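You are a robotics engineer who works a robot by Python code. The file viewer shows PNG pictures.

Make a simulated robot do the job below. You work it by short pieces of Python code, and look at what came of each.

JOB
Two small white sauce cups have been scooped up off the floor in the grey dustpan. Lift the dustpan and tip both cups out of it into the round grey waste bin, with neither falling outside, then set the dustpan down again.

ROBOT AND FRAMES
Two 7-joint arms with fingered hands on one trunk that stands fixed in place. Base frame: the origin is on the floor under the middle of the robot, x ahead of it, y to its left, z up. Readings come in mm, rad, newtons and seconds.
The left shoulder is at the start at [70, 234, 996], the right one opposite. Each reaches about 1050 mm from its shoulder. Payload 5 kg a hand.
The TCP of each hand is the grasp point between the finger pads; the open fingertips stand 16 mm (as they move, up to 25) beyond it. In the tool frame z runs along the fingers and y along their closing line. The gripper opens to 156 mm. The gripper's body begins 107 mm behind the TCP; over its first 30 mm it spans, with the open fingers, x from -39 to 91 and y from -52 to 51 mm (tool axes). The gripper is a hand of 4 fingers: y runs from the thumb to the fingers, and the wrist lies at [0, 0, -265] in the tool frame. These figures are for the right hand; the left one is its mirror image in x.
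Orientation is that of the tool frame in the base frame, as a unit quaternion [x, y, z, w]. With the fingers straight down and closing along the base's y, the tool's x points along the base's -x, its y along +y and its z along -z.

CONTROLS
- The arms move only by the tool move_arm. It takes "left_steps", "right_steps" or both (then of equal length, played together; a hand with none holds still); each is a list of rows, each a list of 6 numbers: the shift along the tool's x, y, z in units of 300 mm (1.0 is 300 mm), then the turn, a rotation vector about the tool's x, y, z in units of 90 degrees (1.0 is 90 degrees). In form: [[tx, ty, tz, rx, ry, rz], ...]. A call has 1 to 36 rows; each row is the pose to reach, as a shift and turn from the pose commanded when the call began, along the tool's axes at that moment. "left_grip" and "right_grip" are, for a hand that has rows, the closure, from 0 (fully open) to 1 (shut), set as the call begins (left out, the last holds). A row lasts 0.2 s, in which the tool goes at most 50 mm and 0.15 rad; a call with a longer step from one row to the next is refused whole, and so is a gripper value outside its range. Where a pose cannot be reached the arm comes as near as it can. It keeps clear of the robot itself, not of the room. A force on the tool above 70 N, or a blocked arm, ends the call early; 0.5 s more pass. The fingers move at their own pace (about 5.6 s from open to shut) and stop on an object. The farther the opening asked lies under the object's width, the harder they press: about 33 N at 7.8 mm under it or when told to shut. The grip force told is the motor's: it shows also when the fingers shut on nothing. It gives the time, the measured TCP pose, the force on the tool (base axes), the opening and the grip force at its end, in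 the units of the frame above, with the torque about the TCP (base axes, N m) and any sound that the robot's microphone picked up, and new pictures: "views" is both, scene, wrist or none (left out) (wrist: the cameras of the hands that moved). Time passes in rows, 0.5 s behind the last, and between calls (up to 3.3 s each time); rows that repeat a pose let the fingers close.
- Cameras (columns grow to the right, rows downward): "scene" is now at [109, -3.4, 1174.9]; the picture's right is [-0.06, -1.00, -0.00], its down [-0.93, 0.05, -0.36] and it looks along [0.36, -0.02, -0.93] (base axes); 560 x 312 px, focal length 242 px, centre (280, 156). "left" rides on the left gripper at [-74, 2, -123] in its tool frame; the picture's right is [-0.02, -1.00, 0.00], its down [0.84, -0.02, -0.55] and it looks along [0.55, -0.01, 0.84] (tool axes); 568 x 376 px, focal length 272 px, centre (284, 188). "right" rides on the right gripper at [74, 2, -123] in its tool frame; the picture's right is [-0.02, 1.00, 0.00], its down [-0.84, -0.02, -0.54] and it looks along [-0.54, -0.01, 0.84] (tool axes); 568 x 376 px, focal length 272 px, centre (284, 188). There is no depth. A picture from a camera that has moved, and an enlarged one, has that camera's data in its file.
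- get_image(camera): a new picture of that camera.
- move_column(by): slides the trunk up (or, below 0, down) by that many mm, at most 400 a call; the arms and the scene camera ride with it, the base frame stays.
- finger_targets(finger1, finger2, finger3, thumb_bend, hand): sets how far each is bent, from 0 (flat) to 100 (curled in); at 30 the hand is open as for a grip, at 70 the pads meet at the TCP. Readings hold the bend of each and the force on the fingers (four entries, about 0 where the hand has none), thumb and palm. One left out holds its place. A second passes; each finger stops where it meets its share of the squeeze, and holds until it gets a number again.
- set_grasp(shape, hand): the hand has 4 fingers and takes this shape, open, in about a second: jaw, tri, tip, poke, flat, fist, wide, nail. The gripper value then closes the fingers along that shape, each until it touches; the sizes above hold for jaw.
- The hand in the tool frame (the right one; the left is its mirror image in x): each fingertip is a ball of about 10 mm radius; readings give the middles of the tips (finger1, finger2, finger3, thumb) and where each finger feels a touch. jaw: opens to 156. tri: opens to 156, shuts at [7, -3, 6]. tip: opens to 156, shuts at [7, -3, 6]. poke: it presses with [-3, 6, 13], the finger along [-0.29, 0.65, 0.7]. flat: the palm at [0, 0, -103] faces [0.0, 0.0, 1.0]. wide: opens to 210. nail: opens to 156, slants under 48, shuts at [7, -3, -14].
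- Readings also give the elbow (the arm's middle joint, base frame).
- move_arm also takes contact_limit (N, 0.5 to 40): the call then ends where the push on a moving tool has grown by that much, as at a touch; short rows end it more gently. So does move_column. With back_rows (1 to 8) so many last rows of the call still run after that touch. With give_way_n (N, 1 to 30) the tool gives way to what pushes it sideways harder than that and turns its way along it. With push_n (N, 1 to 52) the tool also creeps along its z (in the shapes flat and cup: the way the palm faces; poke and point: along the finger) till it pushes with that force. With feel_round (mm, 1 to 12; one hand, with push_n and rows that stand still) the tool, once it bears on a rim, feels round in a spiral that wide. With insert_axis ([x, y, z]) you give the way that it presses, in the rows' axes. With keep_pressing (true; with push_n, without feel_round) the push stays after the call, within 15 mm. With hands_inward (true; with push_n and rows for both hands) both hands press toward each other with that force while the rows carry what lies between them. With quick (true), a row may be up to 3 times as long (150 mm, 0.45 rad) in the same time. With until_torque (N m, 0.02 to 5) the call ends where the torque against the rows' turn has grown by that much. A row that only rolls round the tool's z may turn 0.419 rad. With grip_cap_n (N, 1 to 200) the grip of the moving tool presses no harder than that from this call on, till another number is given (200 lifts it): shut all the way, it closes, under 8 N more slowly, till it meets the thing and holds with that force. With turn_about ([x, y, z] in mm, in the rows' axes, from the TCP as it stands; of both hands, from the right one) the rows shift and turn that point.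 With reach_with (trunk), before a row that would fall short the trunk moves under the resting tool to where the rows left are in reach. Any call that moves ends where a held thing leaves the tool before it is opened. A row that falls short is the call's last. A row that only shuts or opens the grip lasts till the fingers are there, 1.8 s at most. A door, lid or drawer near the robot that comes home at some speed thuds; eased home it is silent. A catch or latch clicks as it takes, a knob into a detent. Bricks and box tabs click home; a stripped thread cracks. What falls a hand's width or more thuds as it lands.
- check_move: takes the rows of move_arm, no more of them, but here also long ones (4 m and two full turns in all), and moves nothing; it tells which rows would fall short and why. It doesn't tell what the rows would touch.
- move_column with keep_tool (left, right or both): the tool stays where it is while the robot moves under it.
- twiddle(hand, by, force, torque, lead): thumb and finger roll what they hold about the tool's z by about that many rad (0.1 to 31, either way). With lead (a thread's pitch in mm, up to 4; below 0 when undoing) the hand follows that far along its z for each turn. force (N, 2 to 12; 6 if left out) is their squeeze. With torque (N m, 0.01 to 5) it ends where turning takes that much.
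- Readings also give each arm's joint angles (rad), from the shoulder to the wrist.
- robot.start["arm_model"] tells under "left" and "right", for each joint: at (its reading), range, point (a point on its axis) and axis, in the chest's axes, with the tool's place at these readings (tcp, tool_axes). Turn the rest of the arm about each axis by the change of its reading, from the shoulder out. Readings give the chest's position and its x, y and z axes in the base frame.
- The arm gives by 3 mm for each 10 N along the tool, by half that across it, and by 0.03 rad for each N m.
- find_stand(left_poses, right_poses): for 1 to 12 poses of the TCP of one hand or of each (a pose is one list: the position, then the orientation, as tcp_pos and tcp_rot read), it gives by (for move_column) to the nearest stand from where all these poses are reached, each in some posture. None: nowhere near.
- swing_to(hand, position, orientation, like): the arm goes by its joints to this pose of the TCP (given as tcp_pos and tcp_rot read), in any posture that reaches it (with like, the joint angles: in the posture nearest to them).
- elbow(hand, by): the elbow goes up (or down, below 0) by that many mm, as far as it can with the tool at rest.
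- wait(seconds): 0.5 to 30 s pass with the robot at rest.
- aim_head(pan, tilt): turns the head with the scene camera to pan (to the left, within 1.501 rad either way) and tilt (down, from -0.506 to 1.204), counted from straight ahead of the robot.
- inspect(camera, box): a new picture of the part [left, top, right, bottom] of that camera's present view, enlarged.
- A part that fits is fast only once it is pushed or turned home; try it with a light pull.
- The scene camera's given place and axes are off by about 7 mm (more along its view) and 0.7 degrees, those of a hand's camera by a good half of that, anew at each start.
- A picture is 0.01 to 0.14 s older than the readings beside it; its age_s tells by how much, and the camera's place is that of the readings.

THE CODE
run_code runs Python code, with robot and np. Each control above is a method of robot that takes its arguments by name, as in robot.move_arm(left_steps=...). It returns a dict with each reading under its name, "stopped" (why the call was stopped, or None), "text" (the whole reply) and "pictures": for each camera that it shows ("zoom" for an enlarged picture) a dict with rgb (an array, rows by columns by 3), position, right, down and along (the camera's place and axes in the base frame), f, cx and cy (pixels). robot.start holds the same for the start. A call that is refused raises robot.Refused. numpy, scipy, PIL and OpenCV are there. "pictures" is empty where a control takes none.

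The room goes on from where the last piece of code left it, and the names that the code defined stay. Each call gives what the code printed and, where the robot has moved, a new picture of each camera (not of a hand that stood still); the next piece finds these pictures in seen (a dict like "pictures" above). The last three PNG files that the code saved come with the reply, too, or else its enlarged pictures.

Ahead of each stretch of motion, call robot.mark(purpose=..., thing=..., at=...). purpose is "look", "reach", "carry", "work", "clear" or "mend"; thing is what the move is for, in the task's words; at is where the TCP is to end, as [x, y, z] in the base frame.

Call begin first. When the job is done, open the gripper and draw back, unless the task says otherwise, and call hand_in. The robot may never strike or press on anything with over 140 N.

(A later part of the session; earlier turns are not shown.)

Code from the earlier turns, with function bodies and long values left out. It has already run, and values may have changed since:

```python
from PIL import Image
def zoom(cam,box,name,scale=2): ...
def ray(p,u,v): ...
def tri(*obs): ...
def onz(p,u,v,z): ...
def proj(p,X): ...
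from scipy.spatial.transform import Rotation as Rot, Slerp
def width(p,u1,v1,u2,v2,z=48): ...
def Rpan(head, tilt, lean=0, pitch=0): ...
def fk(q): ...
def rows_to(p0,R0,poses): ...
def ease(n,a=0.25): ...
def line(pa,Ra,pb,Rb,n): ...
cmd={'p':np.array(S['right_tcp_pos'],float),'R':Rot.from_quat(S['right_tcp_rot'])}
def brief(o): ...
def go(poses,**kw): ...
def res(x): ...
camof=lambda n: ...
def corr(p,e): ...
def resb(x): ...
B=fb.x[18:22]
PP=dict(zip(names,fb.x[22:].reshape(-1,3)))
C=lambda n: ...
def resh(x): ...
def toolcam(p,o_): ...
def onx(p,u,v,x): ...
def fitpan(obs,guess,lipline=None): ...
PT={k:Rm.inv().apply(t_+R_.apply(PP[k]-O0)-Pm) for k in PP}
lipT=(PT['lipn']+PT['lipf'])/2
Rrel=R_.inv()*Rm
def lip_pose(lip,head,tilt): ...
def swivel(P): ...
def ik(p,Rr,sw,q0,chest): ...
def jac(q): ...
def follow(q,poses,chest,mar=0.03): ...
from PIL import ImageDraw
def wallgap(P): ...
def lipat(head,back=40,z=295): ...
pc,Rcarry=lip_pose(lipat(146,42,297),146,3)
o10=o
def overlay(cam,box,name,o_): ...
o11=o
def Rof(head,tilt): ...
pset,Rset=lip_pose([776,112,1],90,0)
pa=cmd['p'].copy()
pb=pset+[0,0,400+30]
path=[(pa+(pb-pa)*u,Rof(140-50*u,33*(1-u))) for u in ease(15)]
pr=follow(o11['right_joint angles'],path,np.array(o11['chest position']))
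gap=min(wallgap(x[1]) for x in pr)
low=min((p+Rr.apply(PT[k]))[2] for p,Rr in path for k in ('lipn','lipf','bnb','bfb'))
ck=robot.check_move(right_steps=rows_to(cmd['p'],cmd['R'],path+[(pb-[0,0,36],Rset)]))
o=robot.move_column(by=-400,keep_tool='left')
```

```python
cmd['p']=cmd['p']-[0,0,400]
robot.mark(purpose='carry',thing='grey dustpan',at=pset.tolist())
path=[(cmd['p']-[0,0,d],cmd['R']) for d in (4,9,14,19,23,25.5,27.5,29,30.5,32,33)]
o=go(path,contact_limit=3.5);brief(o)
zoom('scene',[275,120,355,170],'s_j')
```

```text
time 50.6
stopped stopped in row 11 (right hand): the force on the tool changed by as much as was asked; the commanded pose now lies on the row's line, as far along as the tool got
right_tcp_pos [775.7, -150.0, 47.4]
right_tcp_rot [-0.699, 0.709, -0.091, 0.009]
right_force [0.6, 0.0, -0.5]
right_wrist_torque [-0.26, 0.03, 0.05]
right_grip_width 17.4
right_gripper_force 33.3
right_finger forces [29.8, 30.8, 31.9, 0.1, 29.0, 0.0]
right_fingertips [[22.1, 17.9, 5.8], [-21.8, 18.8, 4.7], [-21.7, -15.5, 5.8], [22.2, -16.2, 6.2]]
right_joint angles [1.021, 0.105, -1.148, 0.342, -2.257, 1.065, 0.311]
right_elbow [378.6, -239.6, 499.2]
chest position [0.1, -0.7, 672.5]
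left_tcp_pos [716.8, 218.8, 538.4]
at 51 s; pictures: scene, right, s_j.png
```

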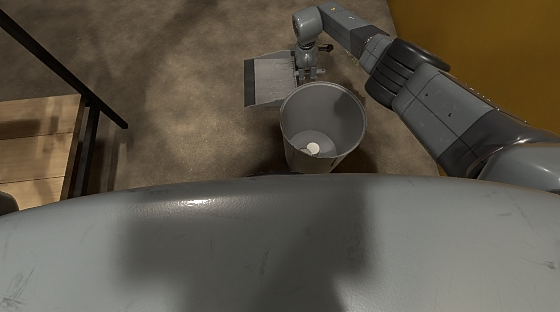

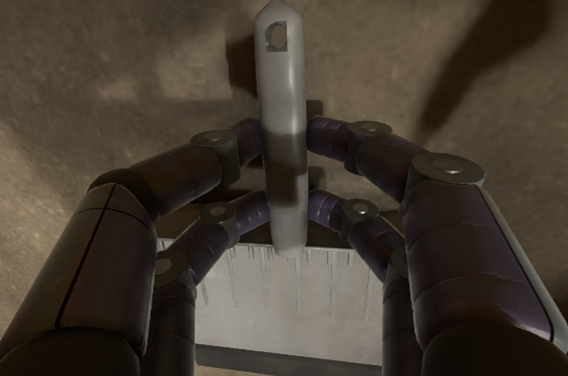

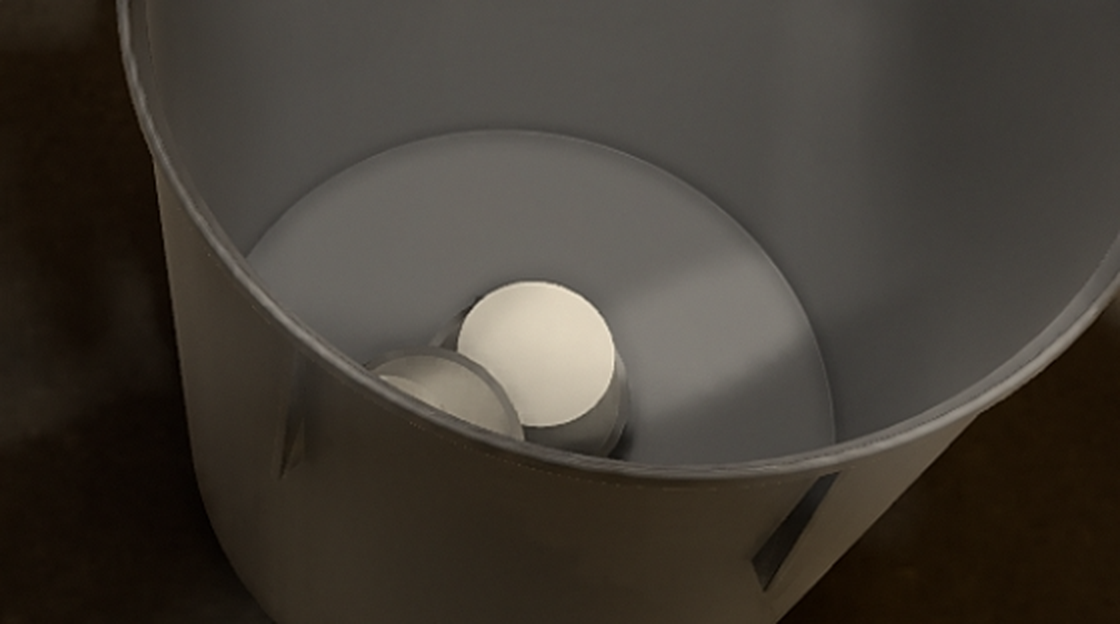

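```python
pup=cmd['p']+[-35,-15,190]
robot.mark(purpose='clear',thing='grey dustpan',at=pup.tolist())
path=[(cmd['p'].copy(),cmd['R'])]*4+line(cmd['p'],cmd['R'],pup,cmd['R'],14)
o=go(path,right_grip=0.0,views='both');brief(o);print([l for l in o['text'].split('\n') if 'heard' in l])
zoom('scene',[220,25,420,180],'s_k')
im=Image.open('s_k.png');dr=ImageDraw.Draw(im)
for X in [PP[k] for k in ('lipn','lipf','bft','tip')]:
    u,v=2*proj(C('s_k'),X);dr.ellipse([u-2,v-2,u+2,v+2],fill='cyan')
im.save('s_k.png')
```

```text
time 56.5
stopped None
right_tcp_pos [740.9, -165.3, 238.8]
right_tcp_rot [-0.7, 0.708, -0.093, 0.012]
right_force [0.2, 0.2, -0.4]
right_wrist_torque [-0.03, -0.01, 0.0]
right_grip_width 155.3
right_gripper_force 0.1
right_finger forces [0.0, 0.1, 0.0, 0.0, 0.1, 0.1]
right_fingertips [[22.1, 87.7, 5.5], [-22.0, 88.0, 6.1], [-22.3, -87.4, 5.7], [23.1, -88.4, 7.1]]
right_joint angles [1.103, 0.529, -1.176, 1.148, -2.171, 1.468, 0.571]
right_elbow [360.8, -384.0, 537.2]
chest position [0.1, -0.7, 672.5]
left_tcp_pos [716.8, 218.7, 538.5]
[]
at 56 s; pictures: scene, right, s_k.png
```

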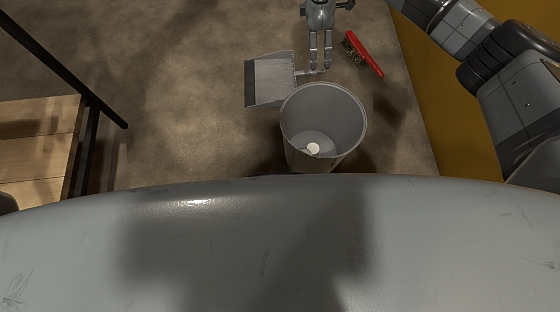

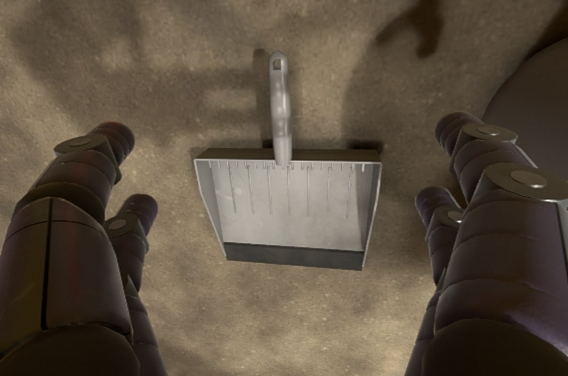

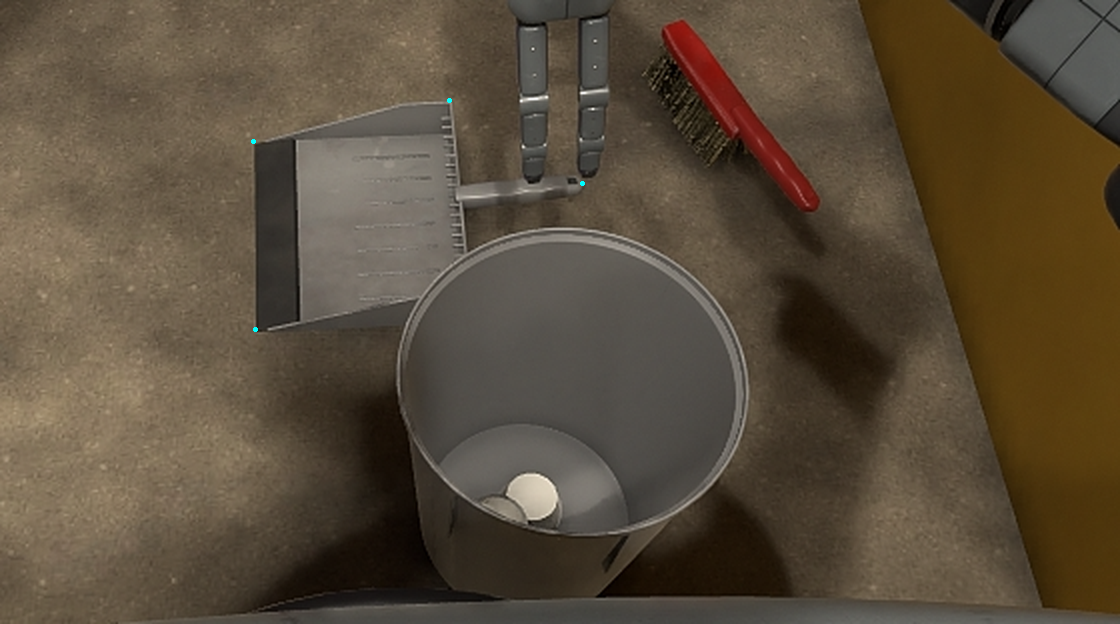

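Request:
hand_in()

```text
Handed in.
```

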